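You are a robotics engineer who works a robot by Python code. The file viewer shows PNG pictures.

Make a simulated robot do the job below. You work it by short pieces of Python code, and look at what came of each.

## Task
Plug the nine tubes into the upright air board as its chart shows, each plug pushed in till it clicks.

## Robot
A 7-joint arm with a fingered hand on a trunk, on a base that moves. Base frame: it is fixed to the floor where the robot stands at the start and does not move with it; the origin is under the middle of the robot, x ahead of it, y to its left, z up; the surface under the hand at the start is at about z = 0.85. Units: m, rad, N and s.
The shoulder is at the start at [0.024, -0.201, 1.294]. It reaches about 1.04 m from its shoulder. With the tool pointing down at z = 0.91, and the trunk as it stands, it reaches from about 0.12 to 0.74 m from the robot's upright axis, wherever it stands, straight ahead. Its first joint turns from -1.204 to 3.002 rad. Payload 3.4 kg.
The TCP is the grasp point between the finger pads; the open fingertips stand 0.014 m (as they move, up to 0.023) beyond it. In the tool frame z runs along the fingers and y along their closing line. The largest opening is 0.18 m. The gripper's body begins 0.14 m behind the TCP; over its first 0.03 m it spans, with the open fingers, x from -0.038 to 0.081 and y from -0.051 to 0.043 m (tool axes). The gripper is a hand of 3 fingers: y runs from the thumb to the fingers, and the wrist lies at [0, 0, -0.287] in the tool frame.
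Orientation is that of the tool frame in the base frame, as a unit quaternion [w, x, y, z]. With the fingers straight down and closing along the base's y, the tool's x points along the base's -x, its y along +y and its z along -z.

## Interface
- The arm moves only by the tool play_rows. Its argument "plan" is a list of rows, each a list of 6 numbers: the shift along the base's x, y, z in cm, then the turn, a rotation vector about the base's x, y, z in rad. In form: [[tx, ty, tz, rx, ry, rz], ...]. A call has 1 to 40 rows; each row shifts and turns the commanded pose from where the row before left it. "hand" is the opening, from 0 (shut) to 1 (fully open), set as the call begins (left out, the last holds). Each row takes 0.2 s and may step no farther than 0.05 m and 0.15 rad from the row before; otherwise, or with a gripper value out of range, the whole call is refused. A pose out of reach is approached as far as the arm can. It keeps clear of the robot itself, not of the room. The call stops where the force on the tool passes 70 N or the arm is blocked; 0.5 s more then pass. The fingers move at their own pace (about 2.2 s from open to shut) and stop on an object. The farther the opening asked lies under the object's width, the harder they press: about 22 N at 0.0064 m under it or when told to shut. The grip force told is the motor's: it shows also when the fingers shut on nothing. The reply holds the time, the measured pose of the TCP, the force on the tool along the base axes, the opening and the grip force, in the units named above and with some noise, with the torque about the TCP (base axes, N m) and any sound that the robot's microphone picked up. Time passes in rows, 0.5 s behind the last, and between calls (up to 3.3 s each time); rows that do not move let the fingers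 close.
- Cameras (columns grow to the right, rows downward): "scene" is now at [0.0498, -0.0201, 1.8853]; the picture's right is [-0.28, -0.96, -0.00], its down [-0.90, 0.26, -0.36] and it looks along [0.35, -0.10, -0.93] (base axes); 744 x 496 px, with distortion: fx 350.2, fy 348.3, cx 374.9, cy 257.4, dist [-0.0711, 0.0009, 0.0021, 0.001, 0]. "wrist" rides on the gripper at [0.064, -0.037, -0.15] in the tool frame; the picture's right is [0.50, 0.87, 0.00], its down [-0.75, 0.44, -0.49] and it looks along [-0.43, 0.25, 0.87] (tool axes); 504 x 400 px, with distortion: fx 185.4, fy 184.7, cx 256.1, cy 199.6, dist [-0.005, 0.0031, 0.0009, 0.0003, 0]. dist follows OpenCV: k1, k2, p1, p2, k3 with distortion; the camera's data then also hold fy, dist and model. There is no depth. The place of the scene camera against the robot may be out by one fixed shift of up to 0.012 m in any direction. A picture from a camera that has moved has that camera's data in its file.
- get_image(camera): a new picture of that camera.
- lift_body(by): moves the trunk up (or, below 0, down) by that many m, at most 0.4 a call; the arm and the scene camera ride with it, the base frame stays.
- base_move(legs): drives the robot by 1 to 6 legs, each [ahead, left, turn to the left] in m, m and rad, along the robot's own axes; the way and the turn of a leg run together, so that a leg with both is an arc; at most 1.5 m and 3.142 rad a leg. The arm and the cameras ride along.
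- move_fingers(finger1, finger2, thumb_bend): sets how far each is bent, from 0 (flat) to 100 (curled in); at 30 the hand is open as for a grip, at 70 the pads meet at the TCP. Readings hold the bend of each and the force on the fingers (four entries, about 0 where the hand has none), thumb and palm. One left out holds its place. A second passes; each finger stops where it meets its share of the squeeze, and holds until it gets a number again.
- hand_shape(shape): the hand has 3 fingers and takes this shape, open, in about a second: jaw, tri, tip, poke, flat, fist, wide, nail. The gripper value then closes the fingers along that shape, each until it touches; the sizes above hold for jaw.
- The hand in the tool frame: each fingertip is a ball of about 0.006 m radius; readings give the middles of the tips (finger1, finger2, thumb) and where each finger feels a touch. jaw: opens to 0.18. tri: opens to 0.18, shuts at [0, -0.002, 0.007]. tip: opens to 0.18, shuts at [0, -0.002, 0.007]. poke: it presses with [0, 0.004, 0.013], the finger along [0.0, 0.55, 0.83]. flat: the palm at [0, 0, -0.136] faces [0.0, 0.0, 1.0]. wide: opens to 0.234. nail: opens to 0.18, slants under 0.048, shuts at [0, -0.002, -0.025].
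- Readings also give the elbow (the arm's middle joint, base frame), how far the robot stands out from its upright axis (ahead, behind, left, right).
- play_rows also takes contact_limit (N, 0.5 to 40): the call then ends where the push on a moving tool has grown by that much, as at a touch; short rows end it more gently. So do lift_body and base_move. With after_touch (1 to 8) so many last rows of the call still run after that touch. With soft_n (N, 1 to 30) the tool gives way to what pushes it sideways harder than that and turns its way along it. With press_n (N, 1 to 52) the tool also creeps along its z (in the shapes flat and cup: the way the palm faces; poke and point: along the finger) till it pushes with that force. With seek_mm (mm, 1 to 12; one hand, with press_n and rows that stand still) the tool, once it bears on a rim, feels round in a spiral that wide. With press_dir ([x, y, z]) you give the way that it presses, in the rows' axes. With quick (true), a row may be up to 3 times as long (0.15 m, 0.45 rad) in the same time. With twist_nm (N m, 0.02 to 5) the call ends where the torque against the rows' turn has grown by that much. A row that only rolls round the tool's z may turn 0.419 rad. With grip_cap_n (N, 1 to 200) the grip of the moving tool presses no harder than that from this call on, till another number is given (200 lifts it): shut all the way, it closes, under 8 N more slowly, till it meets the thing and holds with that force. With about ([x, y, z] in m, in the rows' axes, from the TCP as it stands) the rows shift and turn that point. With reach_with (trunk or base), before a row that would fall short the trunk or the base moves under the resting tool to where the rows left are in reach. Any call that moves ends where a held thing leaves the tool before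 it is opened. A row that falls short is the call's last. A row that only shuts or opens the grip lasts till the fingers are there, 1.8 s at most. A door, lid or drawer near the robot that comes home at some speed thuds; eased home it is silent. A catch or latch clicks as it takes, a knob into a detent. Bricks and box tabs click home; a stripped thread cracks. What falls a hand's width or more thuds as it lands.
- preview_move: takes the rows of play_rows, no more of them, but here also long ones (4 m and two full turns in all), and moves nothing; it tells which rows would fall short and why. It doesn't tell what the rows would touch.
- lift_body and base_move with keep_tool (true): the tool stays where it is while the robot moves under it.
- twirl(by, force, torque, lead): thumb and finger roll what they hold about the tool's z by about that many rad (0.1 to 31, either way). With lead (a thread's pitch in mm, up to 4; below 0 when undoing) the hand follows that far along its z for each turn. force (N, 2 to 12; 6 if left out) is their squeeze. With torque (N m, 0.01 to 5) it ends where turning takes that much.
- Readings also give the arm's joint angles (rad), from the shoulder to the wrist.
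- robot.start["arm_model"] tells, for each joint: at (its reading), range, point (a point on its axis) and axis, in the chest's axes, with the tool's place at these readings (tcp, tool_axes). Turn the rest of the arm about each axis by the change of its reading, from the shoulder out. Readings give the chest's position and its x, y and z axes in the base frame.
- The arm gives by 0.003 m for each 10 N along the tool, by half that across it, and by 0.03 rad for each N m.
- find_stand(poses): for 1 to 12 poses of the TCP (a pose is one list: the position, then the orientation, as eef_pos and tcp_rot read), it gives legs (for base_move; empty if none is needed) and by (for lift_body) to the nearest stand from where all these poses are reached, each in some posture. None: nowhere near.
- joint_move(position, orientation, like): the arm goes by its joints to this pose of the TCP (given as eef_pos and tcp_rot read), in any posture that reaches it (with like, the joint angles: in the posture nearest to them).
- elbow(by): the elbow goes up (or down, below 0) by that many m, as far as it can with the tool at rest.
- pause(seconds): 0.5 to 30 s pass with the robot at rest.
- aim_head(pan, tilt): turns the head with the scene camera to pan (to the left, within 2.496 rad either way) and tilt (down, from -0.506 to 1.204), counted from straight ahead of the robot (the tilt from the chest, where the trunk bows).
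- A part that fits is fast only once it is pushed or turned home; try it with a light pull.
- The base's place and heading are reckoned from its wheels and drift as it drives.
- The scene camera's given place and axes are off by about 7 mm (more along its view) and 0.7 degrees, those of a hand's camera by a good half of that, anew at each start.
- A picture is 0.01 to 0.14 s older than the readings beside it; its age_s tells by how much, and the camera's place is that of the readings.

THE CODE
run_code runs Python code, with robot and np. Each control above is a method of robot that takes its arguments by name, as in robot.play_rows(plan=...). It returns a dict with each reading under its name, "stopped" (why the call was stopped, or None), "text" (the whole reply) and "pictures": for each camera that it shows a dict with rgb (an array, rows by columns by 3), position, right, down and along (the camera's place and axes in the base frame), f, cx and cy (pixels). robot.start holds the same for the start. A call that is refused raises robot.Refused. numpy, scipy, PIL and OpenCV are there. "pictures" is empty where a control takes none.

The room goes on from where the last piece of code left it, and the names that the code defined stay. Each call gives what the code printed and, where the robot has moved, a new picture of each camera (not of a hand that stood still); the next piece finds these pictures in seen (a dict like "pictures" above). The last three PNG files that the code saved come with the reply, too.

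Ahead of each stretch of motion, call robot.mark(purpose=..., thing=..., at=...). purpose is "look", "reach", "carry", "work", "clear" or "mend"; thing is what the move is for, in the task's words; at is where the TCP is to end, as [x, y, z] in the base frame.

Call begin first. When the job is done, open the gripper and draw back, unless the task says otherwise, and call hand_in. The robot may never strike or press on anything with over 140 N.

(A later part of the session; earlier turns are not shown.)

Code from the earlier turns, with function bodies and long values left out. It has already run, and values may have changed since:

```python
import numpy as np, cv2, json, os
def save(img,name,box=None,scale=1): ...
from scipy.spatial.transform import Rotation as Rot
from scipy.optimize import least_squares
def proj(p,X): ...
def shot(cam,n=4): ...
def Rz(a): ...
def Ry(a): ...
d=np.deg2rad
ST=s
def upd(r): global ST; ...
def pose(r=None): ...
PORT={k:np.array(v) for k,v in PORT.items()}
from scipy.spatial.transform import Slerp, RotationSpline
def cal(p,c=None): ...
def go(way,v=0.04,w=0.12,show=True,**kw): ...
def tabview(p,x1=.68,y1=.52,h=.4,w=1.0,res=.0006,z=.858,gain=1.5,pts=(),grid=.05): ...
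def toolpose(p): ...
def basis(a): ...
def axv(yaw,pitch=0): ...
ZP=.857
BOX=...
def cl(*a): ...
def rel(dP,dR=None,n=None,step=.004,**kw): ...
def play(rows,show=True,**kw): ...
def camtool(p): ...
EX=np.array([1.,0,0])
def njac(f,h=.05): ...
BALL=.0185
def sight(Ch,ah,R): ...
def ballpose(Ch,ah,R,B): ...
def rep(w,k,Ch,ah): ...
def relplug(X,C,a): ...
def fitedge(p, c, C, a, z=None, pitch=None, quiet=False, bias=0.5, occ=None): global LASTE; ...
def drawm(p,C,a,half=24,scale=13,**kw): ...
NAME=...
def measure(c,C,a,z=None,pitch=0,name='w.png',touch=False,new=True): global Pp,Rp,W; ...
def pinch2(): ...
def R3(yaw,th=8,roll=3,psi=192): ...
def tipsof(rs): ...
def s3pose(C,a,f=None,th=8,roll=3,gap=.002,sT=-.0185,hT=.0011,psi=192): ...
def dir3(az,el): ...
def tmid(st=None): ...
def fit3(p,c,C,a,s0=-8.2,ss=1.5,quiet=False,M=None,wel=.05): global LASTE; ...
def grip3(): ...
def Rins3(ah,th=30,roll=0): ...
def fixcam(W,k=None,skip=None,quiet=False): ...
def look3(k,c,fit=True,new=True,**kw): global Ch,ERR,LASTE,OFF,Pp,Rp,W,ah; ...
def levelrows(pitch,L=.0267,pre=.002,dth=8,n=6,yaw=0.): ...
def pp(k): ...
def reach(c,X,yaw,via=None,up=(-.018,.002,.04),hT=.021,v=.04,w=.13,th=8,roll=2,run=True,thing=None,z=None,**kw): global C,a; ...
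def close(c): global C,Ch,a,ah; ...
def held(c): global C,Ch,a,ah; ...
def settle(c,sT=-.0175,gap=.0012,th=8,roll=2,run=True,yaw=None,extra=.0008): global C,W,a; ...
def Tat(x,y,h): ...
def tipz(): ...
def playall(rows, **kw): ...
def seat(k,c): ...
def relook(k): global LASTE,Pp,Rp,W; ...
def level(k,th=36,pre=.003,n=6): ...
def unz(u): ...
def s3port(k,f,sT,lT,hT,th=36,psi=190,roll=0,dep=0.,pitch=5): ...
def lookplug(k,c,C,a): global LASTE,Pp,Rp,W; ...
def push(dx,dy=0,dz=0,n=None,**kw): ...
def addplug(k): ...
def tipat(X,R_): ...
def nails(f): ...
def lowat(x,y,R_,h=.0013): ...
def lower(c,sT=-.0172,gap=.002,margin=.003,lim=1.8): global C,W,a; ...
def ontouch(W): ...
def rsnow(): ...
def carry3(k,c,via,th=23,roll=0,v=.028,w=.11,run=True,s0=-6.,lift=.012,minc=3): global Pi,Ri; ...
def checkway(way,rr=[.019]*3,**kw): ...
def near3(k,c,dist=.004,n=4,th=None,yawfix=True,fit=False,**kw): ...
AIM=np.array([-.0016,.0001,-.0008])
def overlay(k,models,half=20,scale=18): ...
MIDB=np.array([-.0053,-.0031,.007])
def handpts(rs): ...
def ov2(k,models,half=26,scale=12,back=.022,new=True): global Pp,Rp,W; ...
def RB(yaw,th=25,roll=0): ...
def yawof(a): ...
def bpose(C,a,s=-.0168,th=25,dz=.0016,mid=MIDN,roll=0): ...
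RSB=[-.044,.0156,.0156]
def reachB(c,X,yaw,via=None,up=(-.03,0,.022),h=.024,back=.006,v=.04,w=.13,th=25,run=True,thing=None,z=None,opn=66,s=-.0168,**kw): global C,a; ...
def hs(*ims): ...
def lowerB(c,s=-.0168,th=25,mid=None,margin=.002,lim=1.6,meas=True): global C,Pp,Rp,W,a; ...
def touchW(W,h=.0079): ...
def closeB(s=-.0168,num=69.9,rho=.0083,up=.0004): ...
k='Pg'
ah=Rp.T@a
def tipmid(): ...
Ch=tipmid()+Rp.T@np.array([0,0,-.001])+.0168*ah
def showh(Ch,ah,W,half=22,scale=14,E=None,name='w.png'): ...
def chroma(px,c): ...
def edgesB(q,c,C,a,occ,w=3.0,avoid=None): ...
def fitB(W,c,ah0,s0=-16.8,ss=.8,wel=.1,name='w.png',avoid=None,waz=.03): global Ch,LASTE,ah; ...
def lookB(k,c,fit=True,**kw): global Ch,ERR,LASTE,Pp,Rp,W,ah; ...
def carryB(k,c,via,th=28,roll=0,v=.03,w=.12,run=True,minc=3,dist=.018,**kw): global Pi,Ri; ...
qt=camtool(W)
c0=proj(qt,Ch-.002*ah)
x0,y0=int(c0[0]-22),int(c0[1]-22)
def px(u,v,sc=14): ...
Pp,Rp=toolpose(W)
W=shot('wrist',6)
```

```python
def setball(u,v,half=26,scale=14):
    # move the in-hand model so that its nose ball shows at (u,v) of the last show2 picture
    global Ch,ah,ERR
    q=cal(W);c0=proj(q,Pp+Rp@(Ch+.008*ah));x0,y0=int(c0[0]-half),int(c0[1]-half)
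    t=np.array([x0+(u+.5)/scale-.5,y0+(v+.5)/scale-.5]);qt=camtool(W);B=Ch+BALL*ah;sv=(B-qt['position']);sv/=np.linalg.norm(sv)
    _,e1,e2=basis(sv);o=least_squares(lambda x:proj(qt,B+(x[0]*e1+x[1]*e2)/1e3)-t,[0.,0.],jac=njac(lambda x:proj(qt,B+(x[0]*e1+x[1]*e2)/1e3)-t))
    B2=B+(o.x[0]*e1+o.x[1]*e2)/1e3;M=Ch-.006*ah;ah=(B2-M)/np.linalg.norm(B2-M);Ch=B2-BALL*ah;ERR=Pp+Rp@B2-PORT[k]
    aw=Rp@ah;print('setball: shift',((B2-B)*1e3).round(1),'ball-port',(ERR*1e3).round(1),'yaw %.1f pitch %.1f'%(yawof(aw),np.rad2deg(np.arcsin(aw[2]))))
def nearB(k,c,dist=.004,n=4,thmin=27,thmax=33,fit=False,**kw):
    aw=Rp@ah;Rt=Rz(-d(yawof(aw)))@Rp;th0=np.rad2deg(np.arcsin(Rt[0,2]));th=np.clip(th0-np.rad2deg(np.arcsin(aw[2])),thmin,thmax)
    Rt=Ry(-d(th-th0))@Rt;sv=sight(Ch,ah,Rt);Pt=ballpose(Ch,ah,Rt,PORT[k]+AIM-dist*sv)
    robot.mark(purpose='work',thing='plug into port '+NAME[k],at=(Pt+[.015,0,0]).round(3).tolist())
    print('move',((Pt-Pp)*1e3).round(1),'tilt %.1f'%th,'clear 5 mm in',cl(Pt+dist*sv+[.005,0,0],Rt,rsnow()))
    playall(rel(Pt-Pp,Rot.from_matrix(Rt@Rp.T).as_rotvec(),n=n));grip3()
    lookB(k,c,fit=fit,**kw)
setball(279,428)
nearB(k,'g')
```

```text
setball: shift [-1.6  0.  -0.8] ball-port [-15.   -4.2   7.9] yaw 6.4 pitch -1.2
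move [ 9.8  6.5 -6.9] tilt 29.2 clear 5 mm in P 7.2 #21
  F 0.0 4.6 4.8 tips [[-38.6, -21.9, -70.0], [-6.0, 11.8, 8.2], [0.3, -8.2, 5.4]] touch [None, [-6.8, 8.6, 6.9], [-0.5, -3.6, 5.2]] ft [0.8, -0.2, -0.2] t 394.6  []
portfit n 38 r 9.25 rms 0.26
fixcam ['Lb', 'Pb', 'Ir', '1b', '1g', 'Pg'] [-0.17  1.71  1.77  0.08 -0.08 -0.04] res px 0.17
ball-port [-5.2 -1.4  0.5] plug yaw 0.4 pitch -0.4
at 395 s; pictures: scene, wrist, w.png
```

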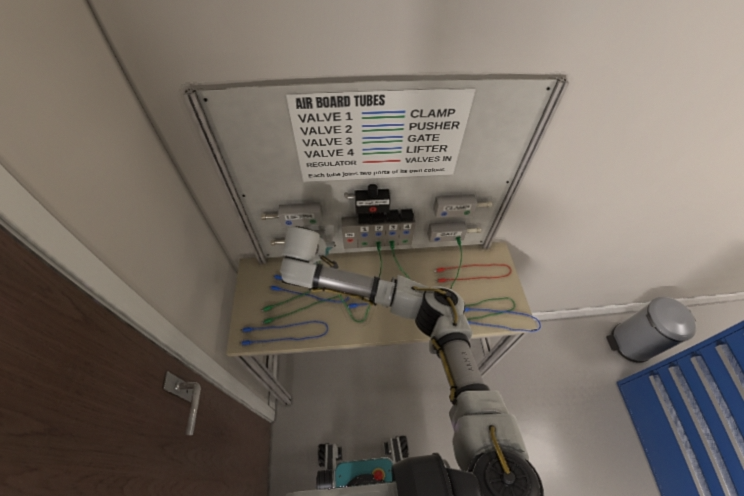

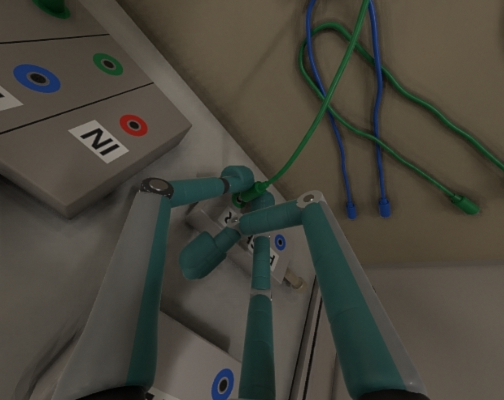

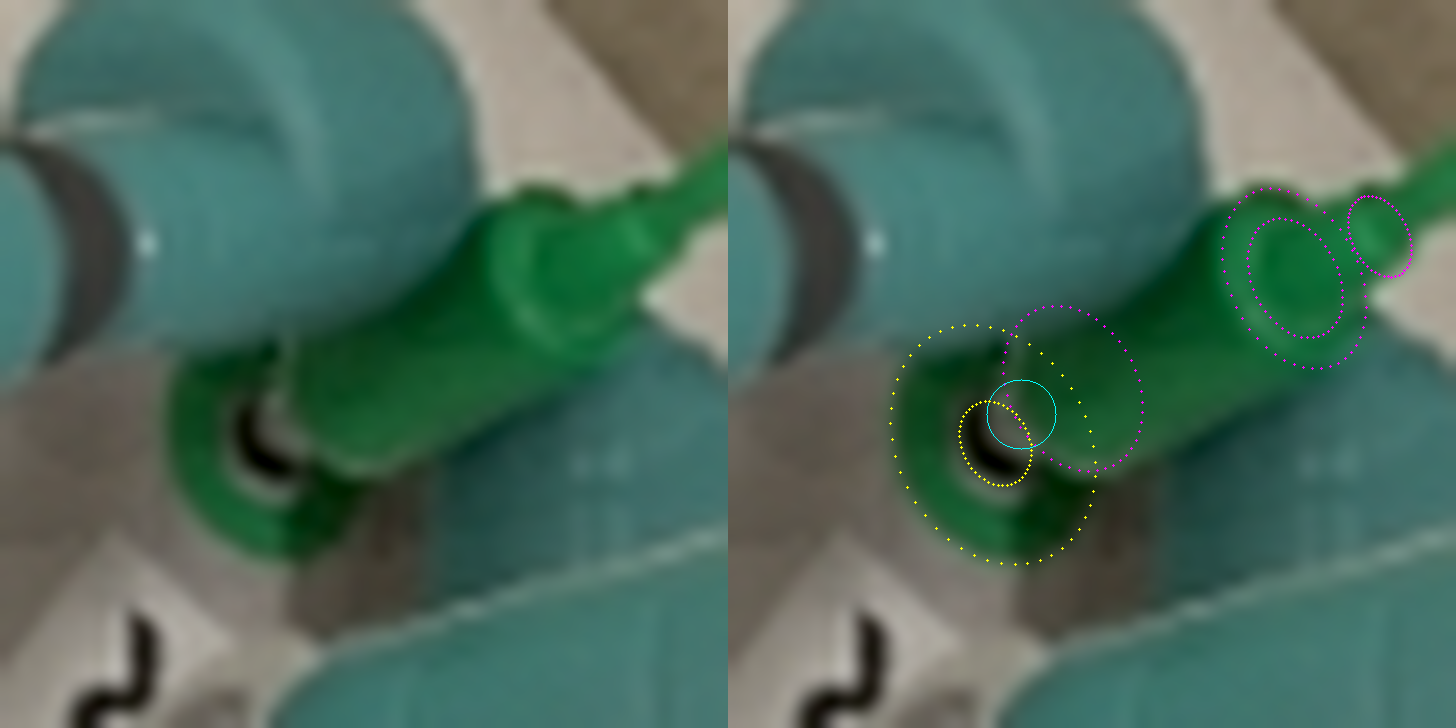

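```python
AIM=np.array([-.0016,0,0])
def seatB(k,c,lim=2.):
    sv=sight(Ch,ah,Rp);dP=AIM-.0025*sv-ERR;print('seat',(dP*1e3).round(1))
    playall(rel(dP,n=2)+rel(.0025*sv,n=3)+rel(.0045*(EX*2+sv)/np.linalg.norm(EX*2+sv),n=5),contact_limit=lim);grip3()
    lookB(k,c,fit=False)
seatB(k,'g')
```

```text
seat [1.8 0.8 1. ]
  F 0.0 4.7 5.2 tips [[-38.6, -21.9, -70.0], [-6.0, 11.8, 8.2], [0.3, -8.2, 5.4]] touch [None, [-5.5, 8.0, 7.2], [-0.6, -3.9, 6.3]] ft [-2.0, -0.3, 0.0] t 397.4 stopped in row 10: the force on the tool changed by as much as was asked; the commanded pose now lies on the row's line, as far along as the tool got []
portfit n 29 r 9.31 rms 0.27
fixcam ['Pb', 'Ir', '1b', '1g', 'Pg'] [-0.37  2.24  0.82  0.12 -0.08  0.03] res px 0.17
ball-port [ 1.7  0.6 -0.6] plug yaw 0.4 pitch -0.3
at 397 s; pictures: scene, wrist, w.png
```

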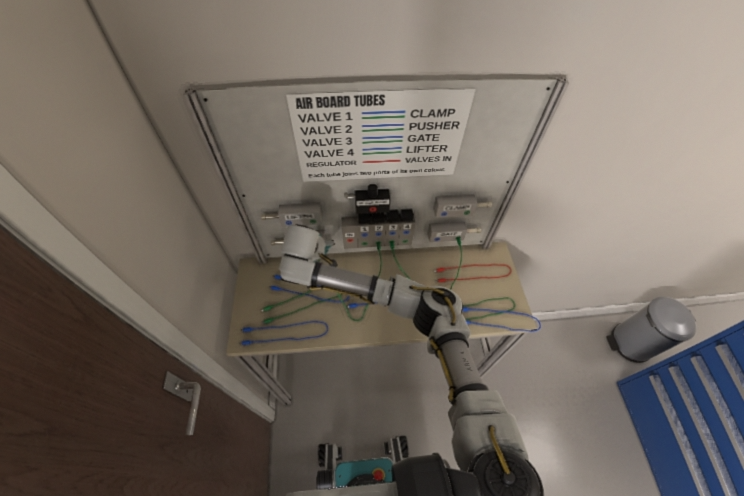

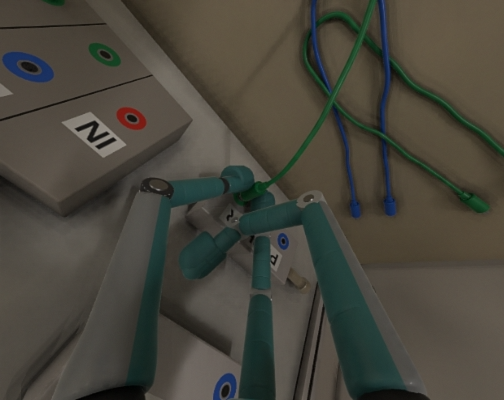

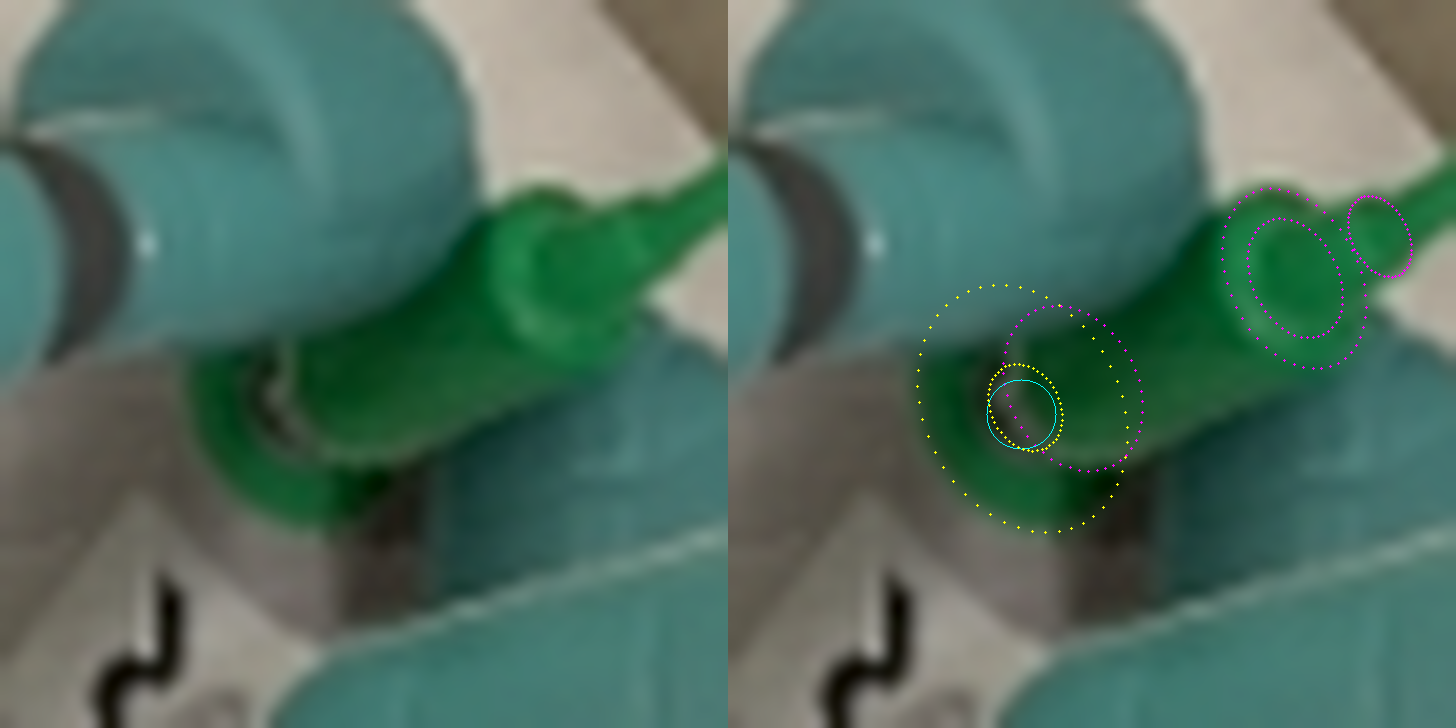

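```python
h=push(.0035,-.0004,.0004,n=2)
lookB(k,'g',fit=False)
```

```text
F 0.0 4.9 6.0 tips [[-38.6, -21.9, -70.0], [-5.3, 13.2, 8.5], [0.3, -8.2, 5.4]] touch [None, [-3.3, 8.5, 7.4], [-0.7, -4.2, 6.1]] ft [-3.9, -0.85, -0.13] t 398.3  []
portfit n 26 r 9.30 rms 0.42
fixcam ['Pb', 'Ir', '1b', '1g', 'Pg'] [-0.76  0.29  1.18  0.03 -0.08  0.13] res px 0.20
ball-port [ 4.  -0.4 -0.5] plug yaw 0.4 pitch -0.5
at 398 s; pictures: scene, wrist, w.png
```

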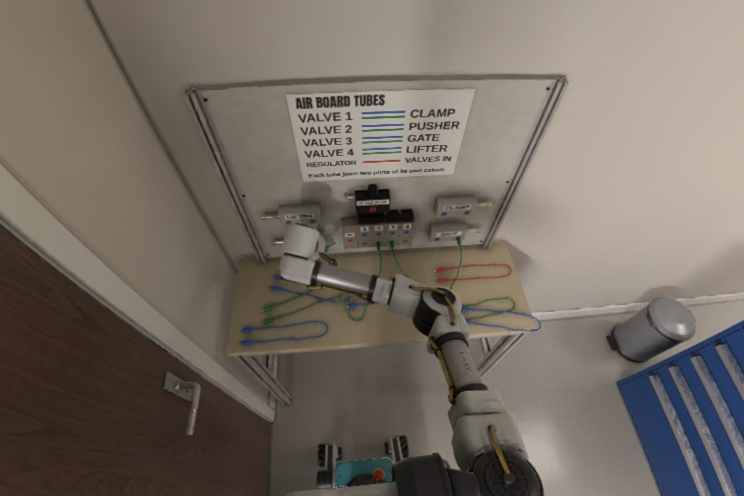

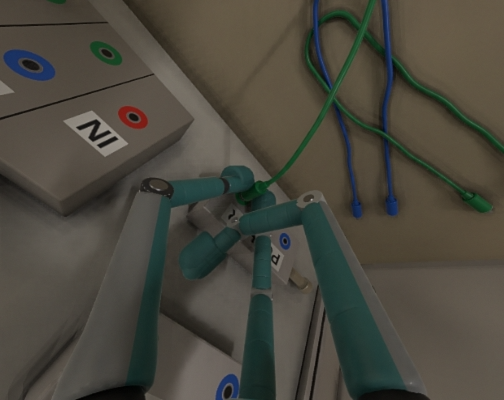

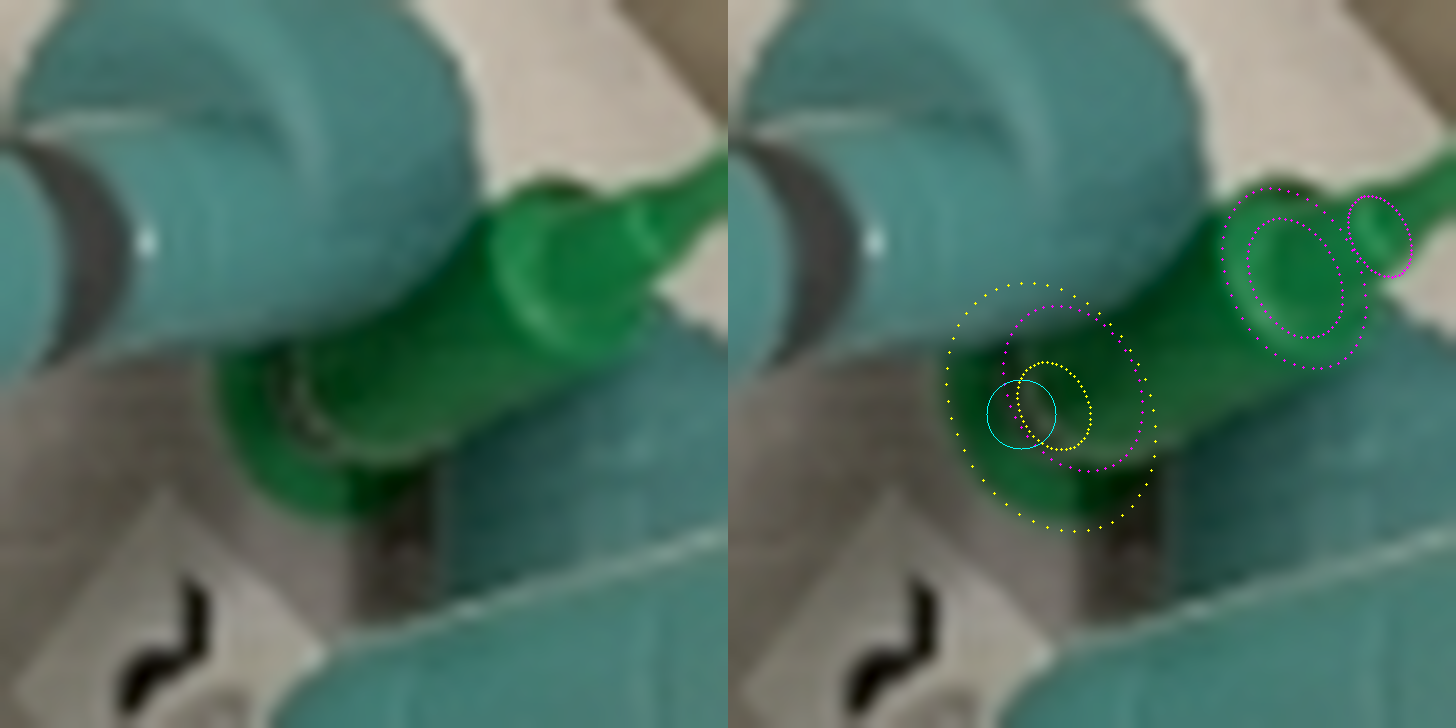

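```python
h=push(-.002,0,0,n=1)
upd(robot.move_fingers(finger2=65.5,thumb_bend=65.5));grip3()
ov2(k,[(.003,0,0),(.001,0,6)],back=.018)
```

```text
F 0.0 4.7 5.7 tips [[-38.6, -21.9, -70.0], [-5.3, 13.2, 8.5], [0.3, -8.2, 5.4]] touch [None, [-4.7, 8.0, 7.5], [-1.9, -4.3, 6.6]] ft [-1.68, -0.58, -0.4] t 399.0  []
  F 0.1 0.1 0.1 tips [[-38.6, -21.9, -70.0], [-15.1, 10.7, 8.2], [0.6, -17.6, 7.2]] touch [None, None, None] ft [-0.2, -0.19, 0.06] t 399.9  ['heard: thud']
tool [0.5651 0.2166 0.9795] port-tips [[12.4, -12.0, -1.5], [18.0, 19.9, -1.6]]
at 400 s; pictures: scene, wrist, w.png
```

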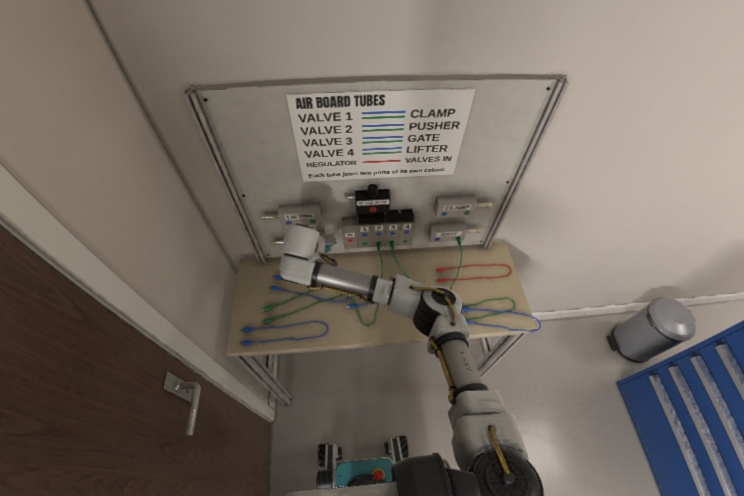

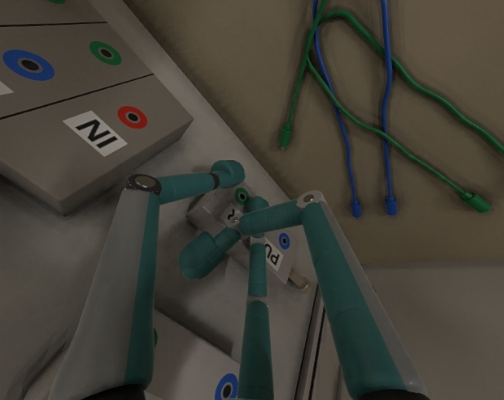

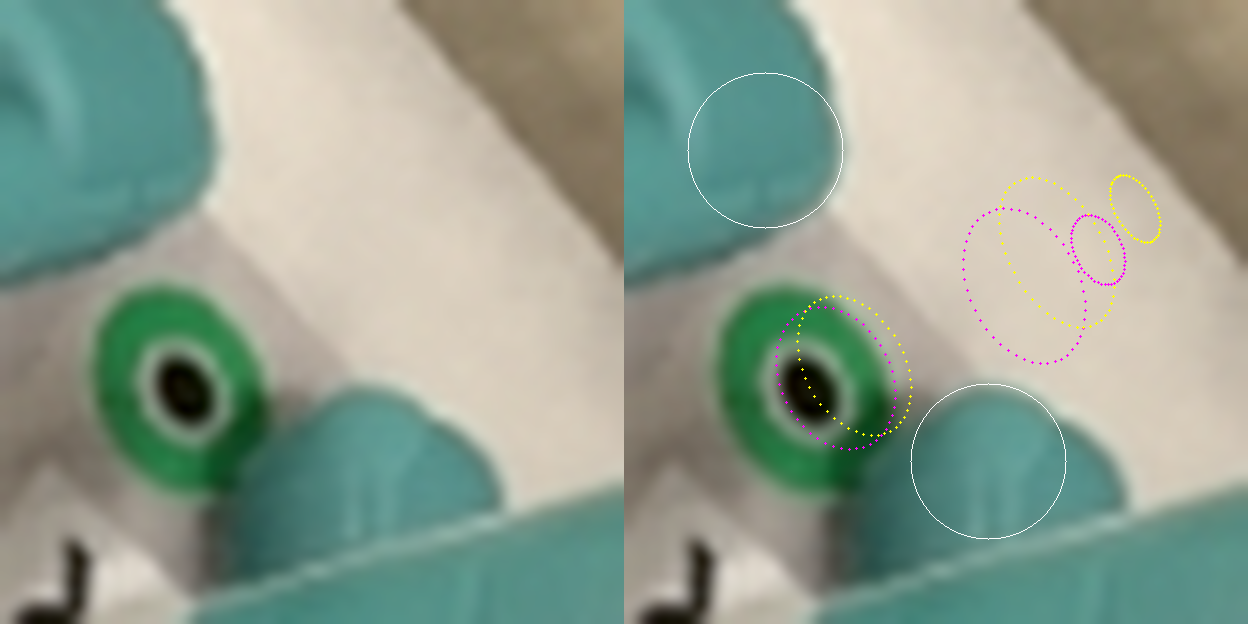

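```python
W=fixcam(shot('wrist',6),'Pg',quiet=True);Pp,Rp=toolpose(W)
save(tabview(cal(W),x1=.64,y1=.40,h=.22,w=.28,res=.0003,z=ZP,grid=.02,gain=1.8),'w.png')
print({k_:np.round(v,3).tolist() for k_,v in BOX.items()})
H=handpts(RSB);print(len(H));print((H[[0,3,6,9,12,15,18,19,20,21,22,23,24,30,36,42,48,54,55,56,60,66,72]]*1e3).round(0))
```

```text
{'board': [[0.637, -0.42, 0.85], [0.7, 0.45, 1.53]], 'valves': [[0.589, -0.091, 0.956], [0.64, 0.136, 1.075]], 'sol': [[0.595, -0.087, 1.075], [0.64, 0.085, 1.105]], 'reg': [[0.589, -0.008, 1.128], [0.64, 0.089, 1.2]], 'L': [[0.589, 0.196, 1.091], [0.64, 0.37, 1.146]], 'P': [[0.589, 0.196, 0.962], [0.64, 0.37, 1.017]], 'C': [[0.589, -0.33, 1.091], [0.64, -0.152, 1.146]], 'G': [[0.589, -0.33, 0.962], [0.64, -0.152, 1.017]], 'wall': [[-1.0, 0.575, 0.0], [1.0, 0.7, 2.0]], 'pGg': [[0.556, -0.256, 0.968], [0.59, -0.243, 0.981]], 'tGg': [[0.52, -0.257, 0.961], [0.556, -0.241, 0.978]], 'p3g': [[0.556, -0.03, 0.968], [0.59, -0.017, 0.981]], 't3g': [[0.52, -0.032, 0.961], [0.556, -0.016, 0.978]], 'p2g': [[0.556, 0.014, 0.969], [0.59, 0.027, 0.982]], 't2g': [[0.52, 0.013, 0.961], [0.556, 0.029, 0.978]]}
76
[[ -39.  -22.  -70.    9.]
 [ -28.  -16.  -55.    9.]
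 [ -17.  -10.  -40.    9.]
 [  -2.   -1.  -49.   10.]
 [  22.   12.  -62.   12.]
 [  30.   17.  -78.   12.]
 [  32.   18. -115.   13.]
 [  32.   19. -128.   14.]
 [  33.   19. -140.   14.]
 [ -14.    8.    7.    6.]
 [ -16.    9.    2.    7.]
 [ -19.   11.   -2.    7.]
 [ -21.   12.   -7.    7.]
 [ -37.   21.  -37.    9.]
 [ -49.   28.  -82.   12.]
 [   0.  -16.    7.    6.]
 [   0.  -34.  -21.    8.]
 [   0.  -56.  -62.   11.]
 [   0.  -61.  -70.   12.]
 [   0.  -61.  -70.   12.]
 [   0.  -46. -117.   13.]
 [  26.   15. -170.   24.]
 [  66.  -38. -160.   20.]]
at 400 s; pictures: w.png
```

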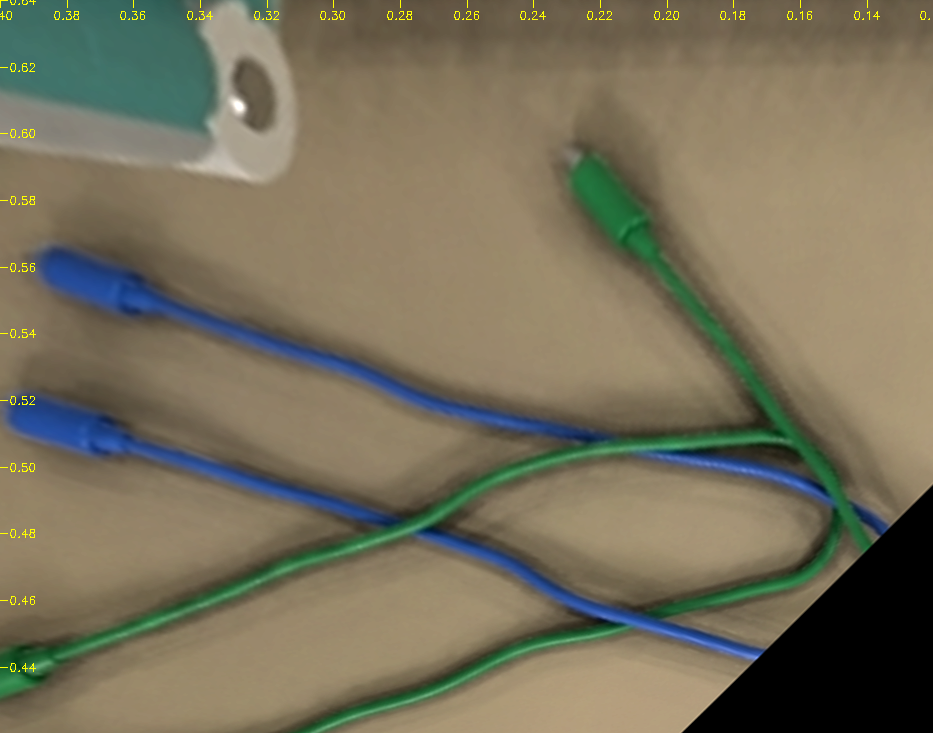

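```python
C,a=fitedge(W,'g',np.array([.581,.217,ZP]),axv(35))
for th in (20,25,30,35):
    Pt,Rt=bpose(C,a,s=-.006,th=th,mid=MIDB);Ph,_=bpose(C,a,s=.0,th=th,dz=.03,mid=MIDB)
    print(th,cl(Pt,Rt,RSB),'| hover',cl(Ph,Rt,RSB))
Bsave=dict(BOX)
for kk in ('Pg','2b','4g','Lg'):
    for th in (10,15,20,25):
        Pt,Rt=bpose(PORT[kk]-[.012,0,0],EX,s=-.0165,th=th,dz=0);Pe,_=bpose(PORT[kk]-[.017,0,0],EX,s=-.007,th=th,dz=0,mid=MIDB)
        print(kk,th,'home',cl(Pt,Rt,[-.044,.008,.008]),'entry',cl(Pe,Rt,[-.044,.012,.012]))
```

```text
edgefit [578.27 216.57  39.26  -0.18] z 857.0 pitch 0 rms 0.27 n 60
20 P 10.6 #0 | hover P -5.8 #0
25 P 13.1 #0 | hover P 0.0 #0
30 valves 10.9 #58 | hover P 5.8 #0
35 valves 11.1 #58 | hover valves 9.9 #57
Pg 10 home P 11.6 #5 entry P 7.4 #30
Pg 15 home P 15.8 #30 entry P 11.4 #30
Pg 20 home P 19.8 #29 entry P 15.1 #29
Pg 25 home P 20.4 #42 entry P 15.6 #42
2b 10 home sol -1.9 #0 entry sol -4.8 #0
2b 15 home sol 5.6 #0 entry sol 2.7 #0
2b 20 home sol 13.2 #0 entry sol 10.2 #0
2b 25 home sol 20.7 #0 entry valves 16.2 #42
4g 10 home valves -7.6 #0 entry valves -9.0 #0
4g 15 home valves -0.3 #0 entry valves -3.3 #0
4g 20 home valves 7.1 #0 entry valves 4.2 #0
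4g 25 home valves 14.7 #0 entry valves 11.6 #0
Lg 10 home L 11.8 #6 entry L 7.5 #30
Lg 15 home L 15.9 #30 entry L 11.5 #30
Lg 20 home L 19.8 #29 entry L 15.1 #29
Lg 25 home L 20.4 #42 entry L 15.6 #42
at 400 s; pictures: none, as the robot has not moved
```

```python
P,R=pose();Pt,Rt=bpose(C,a,s=-.013,th=27,dz=.017,mid=MIDB);sl=Slerp([0,1],Rot.from_matrix([R,Rt]))
way=[(P+[-.028,-.004,-.012],sl(.15).as_matrix()),(Pt+[-.028,-.012,.03],sl(.8).as_matrix()),(Pt,Rt)]
ok=checkway(way,RSB)
if ok>5:
    robot.mark(purpose='mend',thing='green tube plug that fell',at=(Pt+[.005,.004,-.016]).round(3).tolist())
    go(way,show=False);grip3()
    W=shot('wrist',6);Pp,Rp=toolpose(W)
    save(hs(drawm(W,C,a,24,13),tabview(cal(W),x1=C[0]+.031,y1=C[1]+.035,h=.0624,w=.08,res=.0001,z=ZP,grid=.01,gain=2)),'w.png')
```

```text
way: 10 rows, least clearance valves 8.2 #55 at row 8 | every row is in reach
  F 0.0 0.0 0.1 tips [[-38.6, -21.9, -70.0], [-14.7, 8.9, 7.2], [0.6, -17.6, 7.2]] touch [None, None, None] ft [0.1, -0.6, -0.2] t 402.4  []
at 402 s; pictures: scene, wrist, w.png
```

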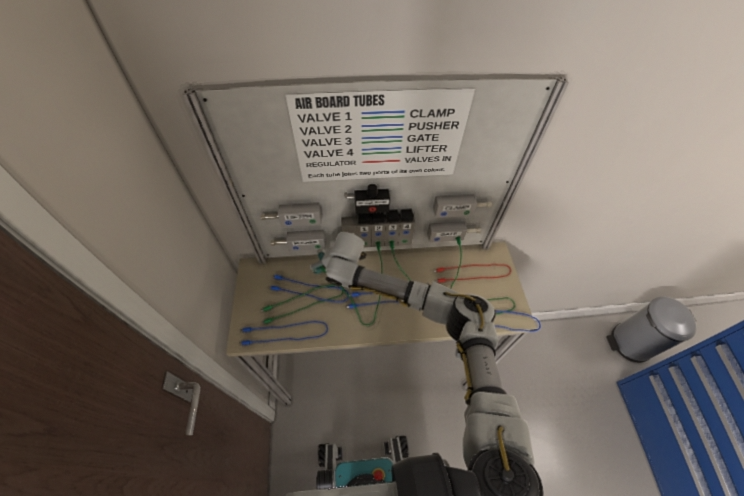

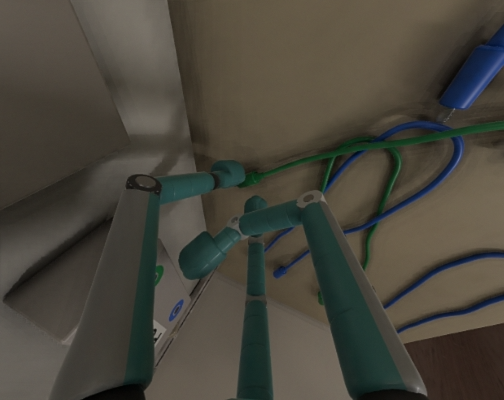

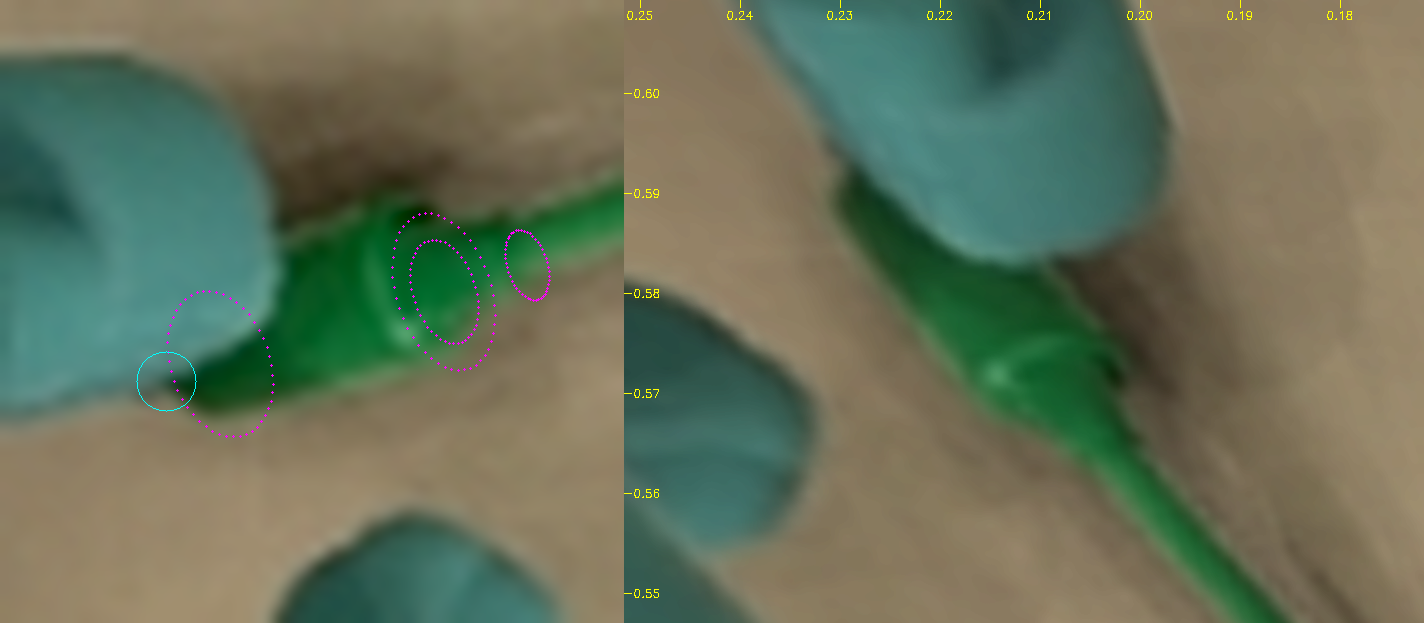

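```python
C,a=fitedge(W,'g',C+[.0025,0,0],a)
lowerB('g',s=-.007,th=26,mid=MIDB,margin=.001)
C,a=fitedge(touchW(W,.008),'g',C,a);print(relplug(Pp+np.array(ST['fingertips'])[1:]@Rp.T,C,a))
```

```text
edgefit [579.66 215.02  37.68   0.02] z 857.0 pitch 0 rms 0.22 n 50
  move [  4.1   1.9 -15.4] [-0.8  0.8 -1.5] valves 11.1 #58
  F 0.0 0.6 0.0 tips [[-38.6, -21.9, -70.0], [-15.3, 8.2, 6.5], [0.6, -17.6, 7.2]] touch [None, [-12.8, 12.0, 13.9], None] ft [-0.5, 0.1, 1.0] t 405.4 stopped in row 7: the force on the tool changed by as much as was asked; the commanded pose now lies on the row's line, as far along as the tool got []
  tip heights (eef) [92.3  8.1  7. ]
  tips z (pic) [7.  5.9] rel plug [[-5.2, 13.8, 0.3], [-5.7, -16.5, -0.8]]
  touch z corr 2.1
edgefit [580.02 214.34  37.44   0.  ] z 857.0 pitch 0 rms 0.21 n 43
[[ -5.1  14.6   0.3]
 [ -5.5 -15.7  -0.8]]
at 405 s; pictures: scene, wrist, w.png
```

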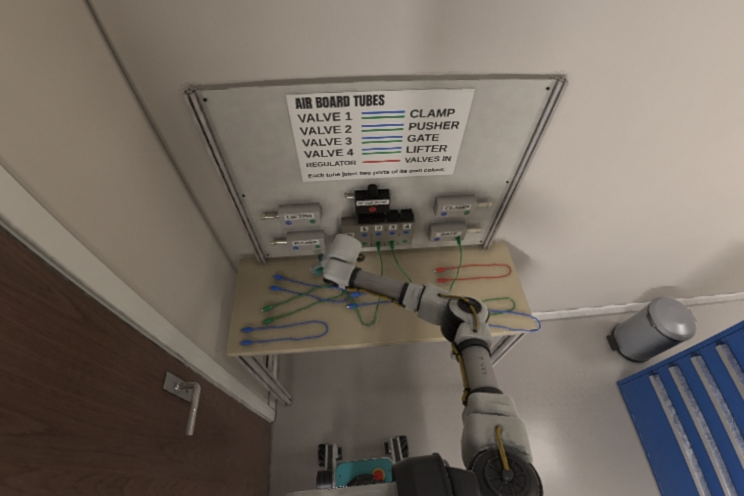

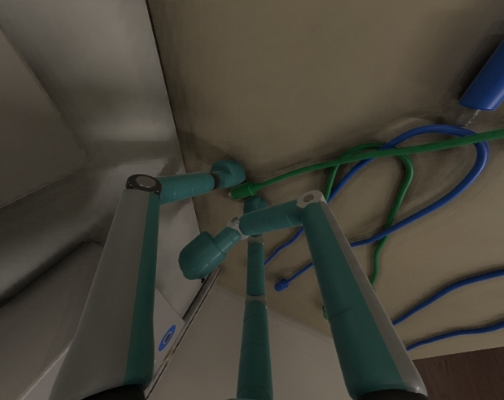

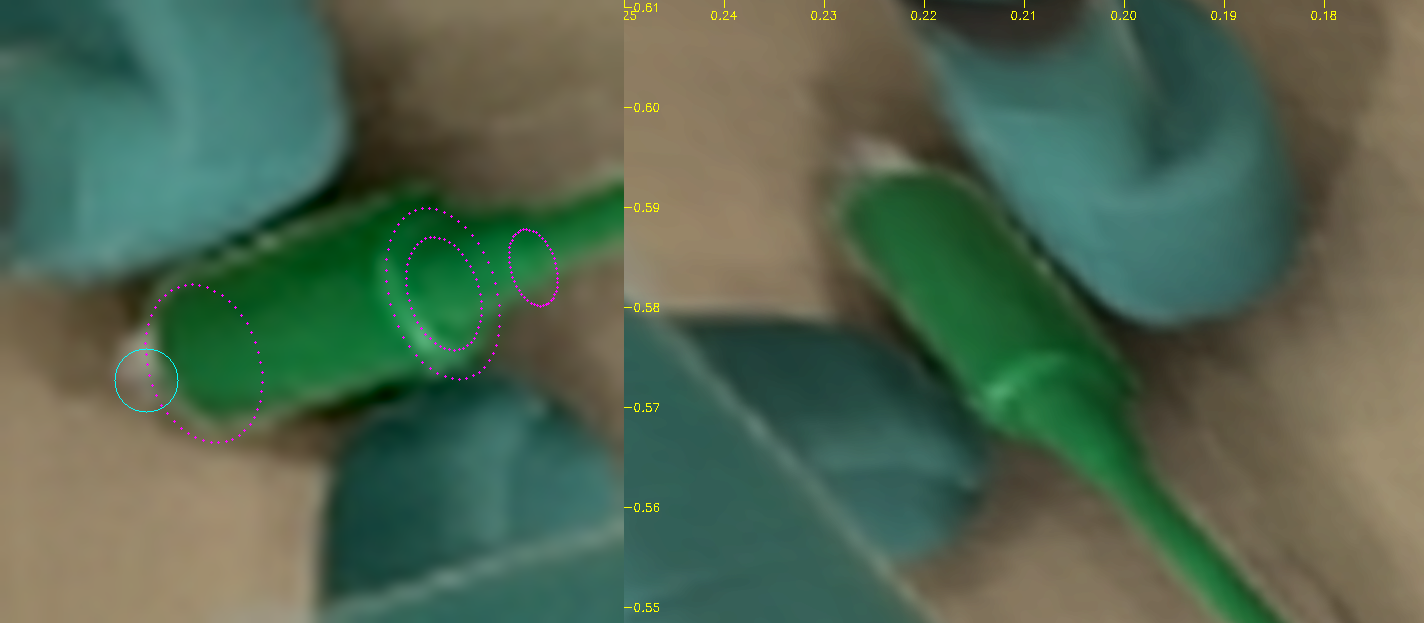

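```python
play(rel(.001*a+[0,0,.0013],n=1),show=False,grip_cap_n=5)
upd(robot.move_fingers(finger2=70,thumb_bend=70));grip3();tipz();print(ST['bend'],ST['grip_force'])
W=shot('wrist',6);fitB(W,'g',dir3(210,26),s0=-6.5,ss=.3,wel=.05)
```

```text
F 0.1 4.4 3.2 tips [[-38.6, -21.9, -70.0], [-12.6, 7.3, 8.9], [-0.2, -10.0, 7.8]] touch [None, [-10.1, 5.5, 12.4], [-2.4, -6.6, 8.8]] ft [0.24, -0.02, 0.97] t 407.4  []
  tip heights (eef) [95.   7.8  7.8]
[100.0, 66.0, 69.0] 3.7
inhand az 216.3 el 27.1 pinch at [-5.2  0.7  0.3] ball [-22.8 -13.5  21.7] n 26 rms 0.20
at 407 s; pictures: scene, wrist, w.png
```

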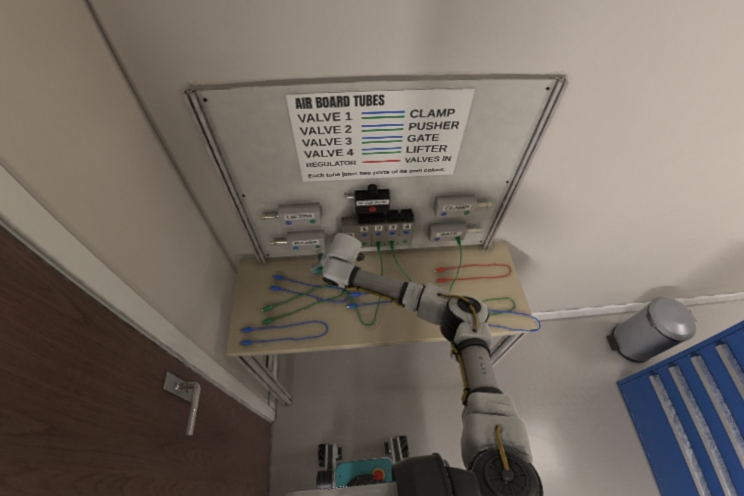

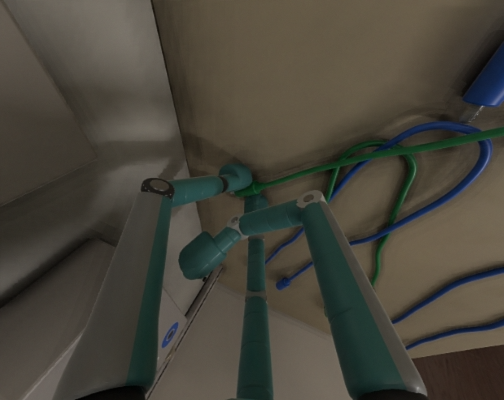

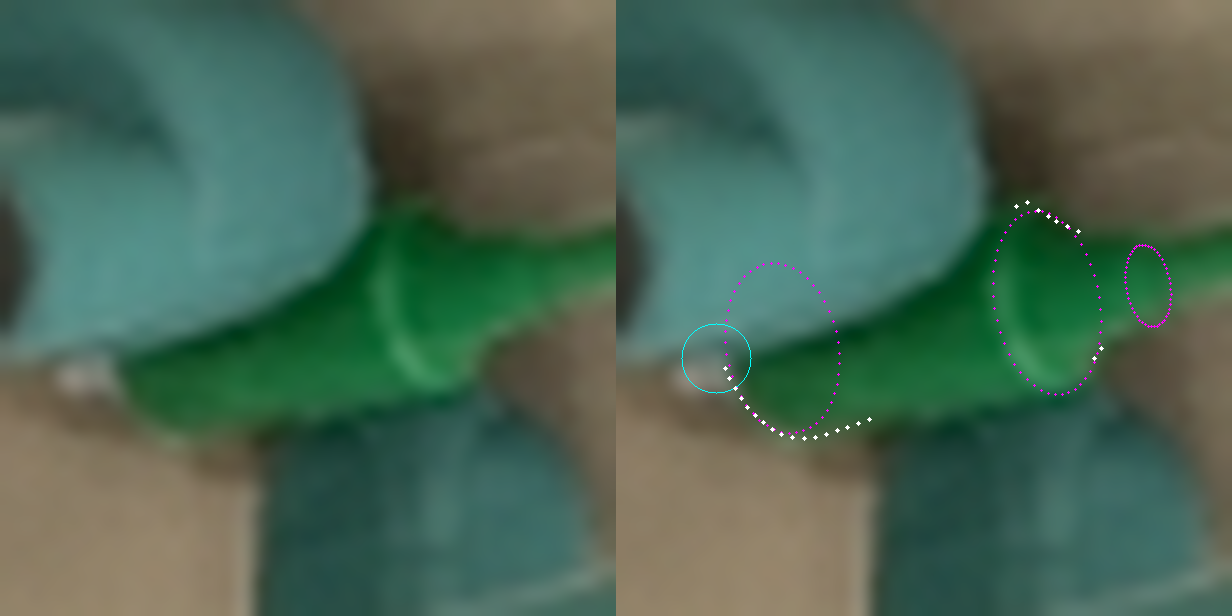

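```python
robot.mark(purpose='carry',thing='plug to port '+NAME[k],at=(PORT[k]-[.04,0,0]).round(3).tolist())
playall(rel([-.002,-.001,.007],n=1)+rel([-.012,-.003,.008],n=1)+rel([-.02,-.002,.008],n=2));grip3();print(ST['bend'])
W=shot('wrist',6);fitB(W,'g',ah,s0=-6,ss=.3,wel=.03)
```

```text
F 0.0 3.3 3.3 tips [[-38.6, -21.9, -70.0], [-13.2, 7.4, 9.2], [0.2, -8.8, 7.5]] touch [None, [-9.9, 4.4, 9.5], [-1.7, -5.9, 8.8]] ft [-0.1, -0.1, -0.3] t 408.7  []
[100.0, 66.0, 69.0]
inhand az 220.4 el 28.1 pinch at [-4.5  0.2  0.2] ball [-21.1 -14.   20.1] n 29 rms 0.24
at 409 s; pictures: scene, wrist, w.png
```

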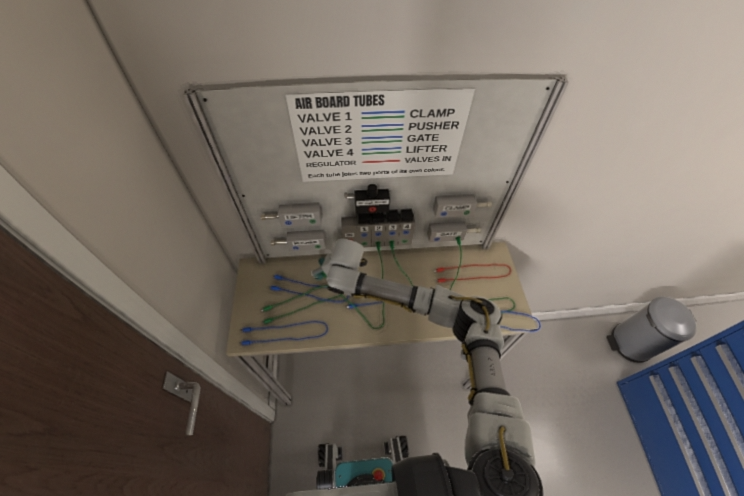

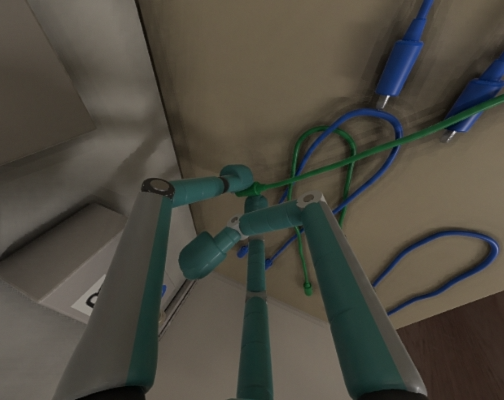

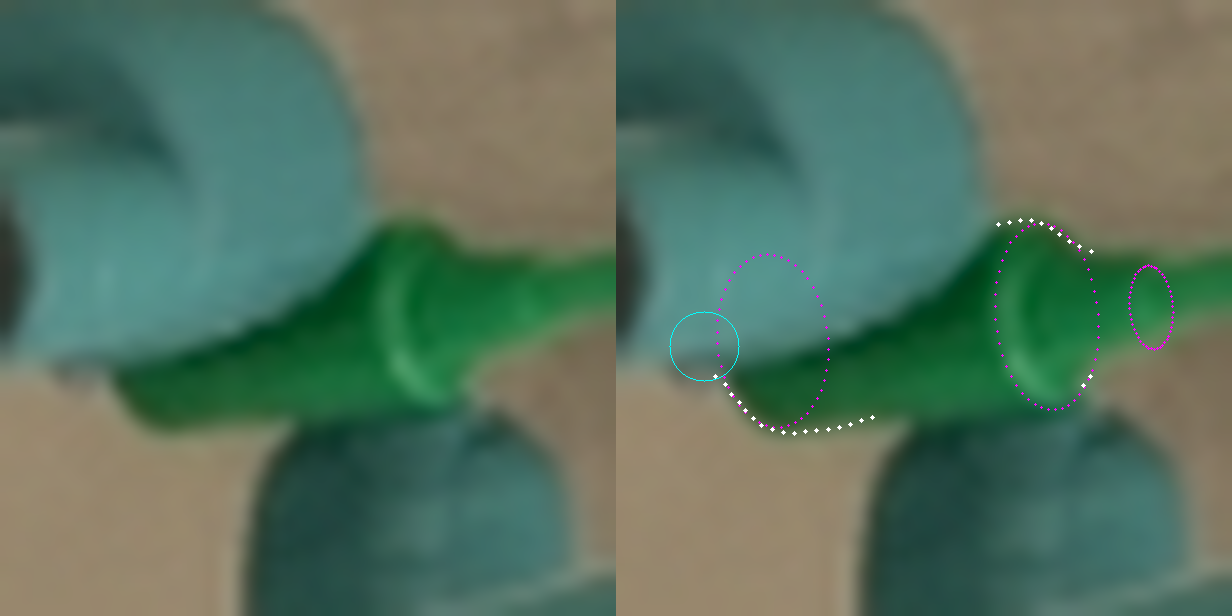

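```python
carryB('Pg','g',[((.518,.205,.925),.45)],th=27,s0=-5,ss=.3,wel=.05,dist=.014)
```

```text
way: 7 rows, least clearance P 27.8 #42 at row 6 | every row is in reach
at hole P 14.8 #42 home P 4.8 #42 sight [ 0.64  0.36 -0.68]
  F 0.0 3.3 3.3 tips [[-38.6, -21.9, -70.0], [-13.2, 7.4, 9.2], [0.2, -8.8, 7.5]] touch [None, [-10.0, 5.5, 8.4], [-2.6, -5.0, 9.3]] ft [-0.4, -0.5, -0.3] t 410.5  []
[1.278, 0.154, -1.384, 1.527, 0.798, -1.573, -0.981]
portfit n 26 r 9.30 rms 0.13
fixcam ['Lb', 'Ir', '1g', 'Pg'] [-0.77  2.72  0.08 -0.16 -0.01 -0.08] res px 0.20
inhand az 218.8 el 27.7 pinch at [-4.7  1.4  0.3] ball [-21.4 -13.6  19.9] n 17 rms 0.34
ball-port [-14.2  -5.7   8.9] plug yaw 1.6 pitch -0.7
at 411 s; pictures: scene, wrist, w.png
```

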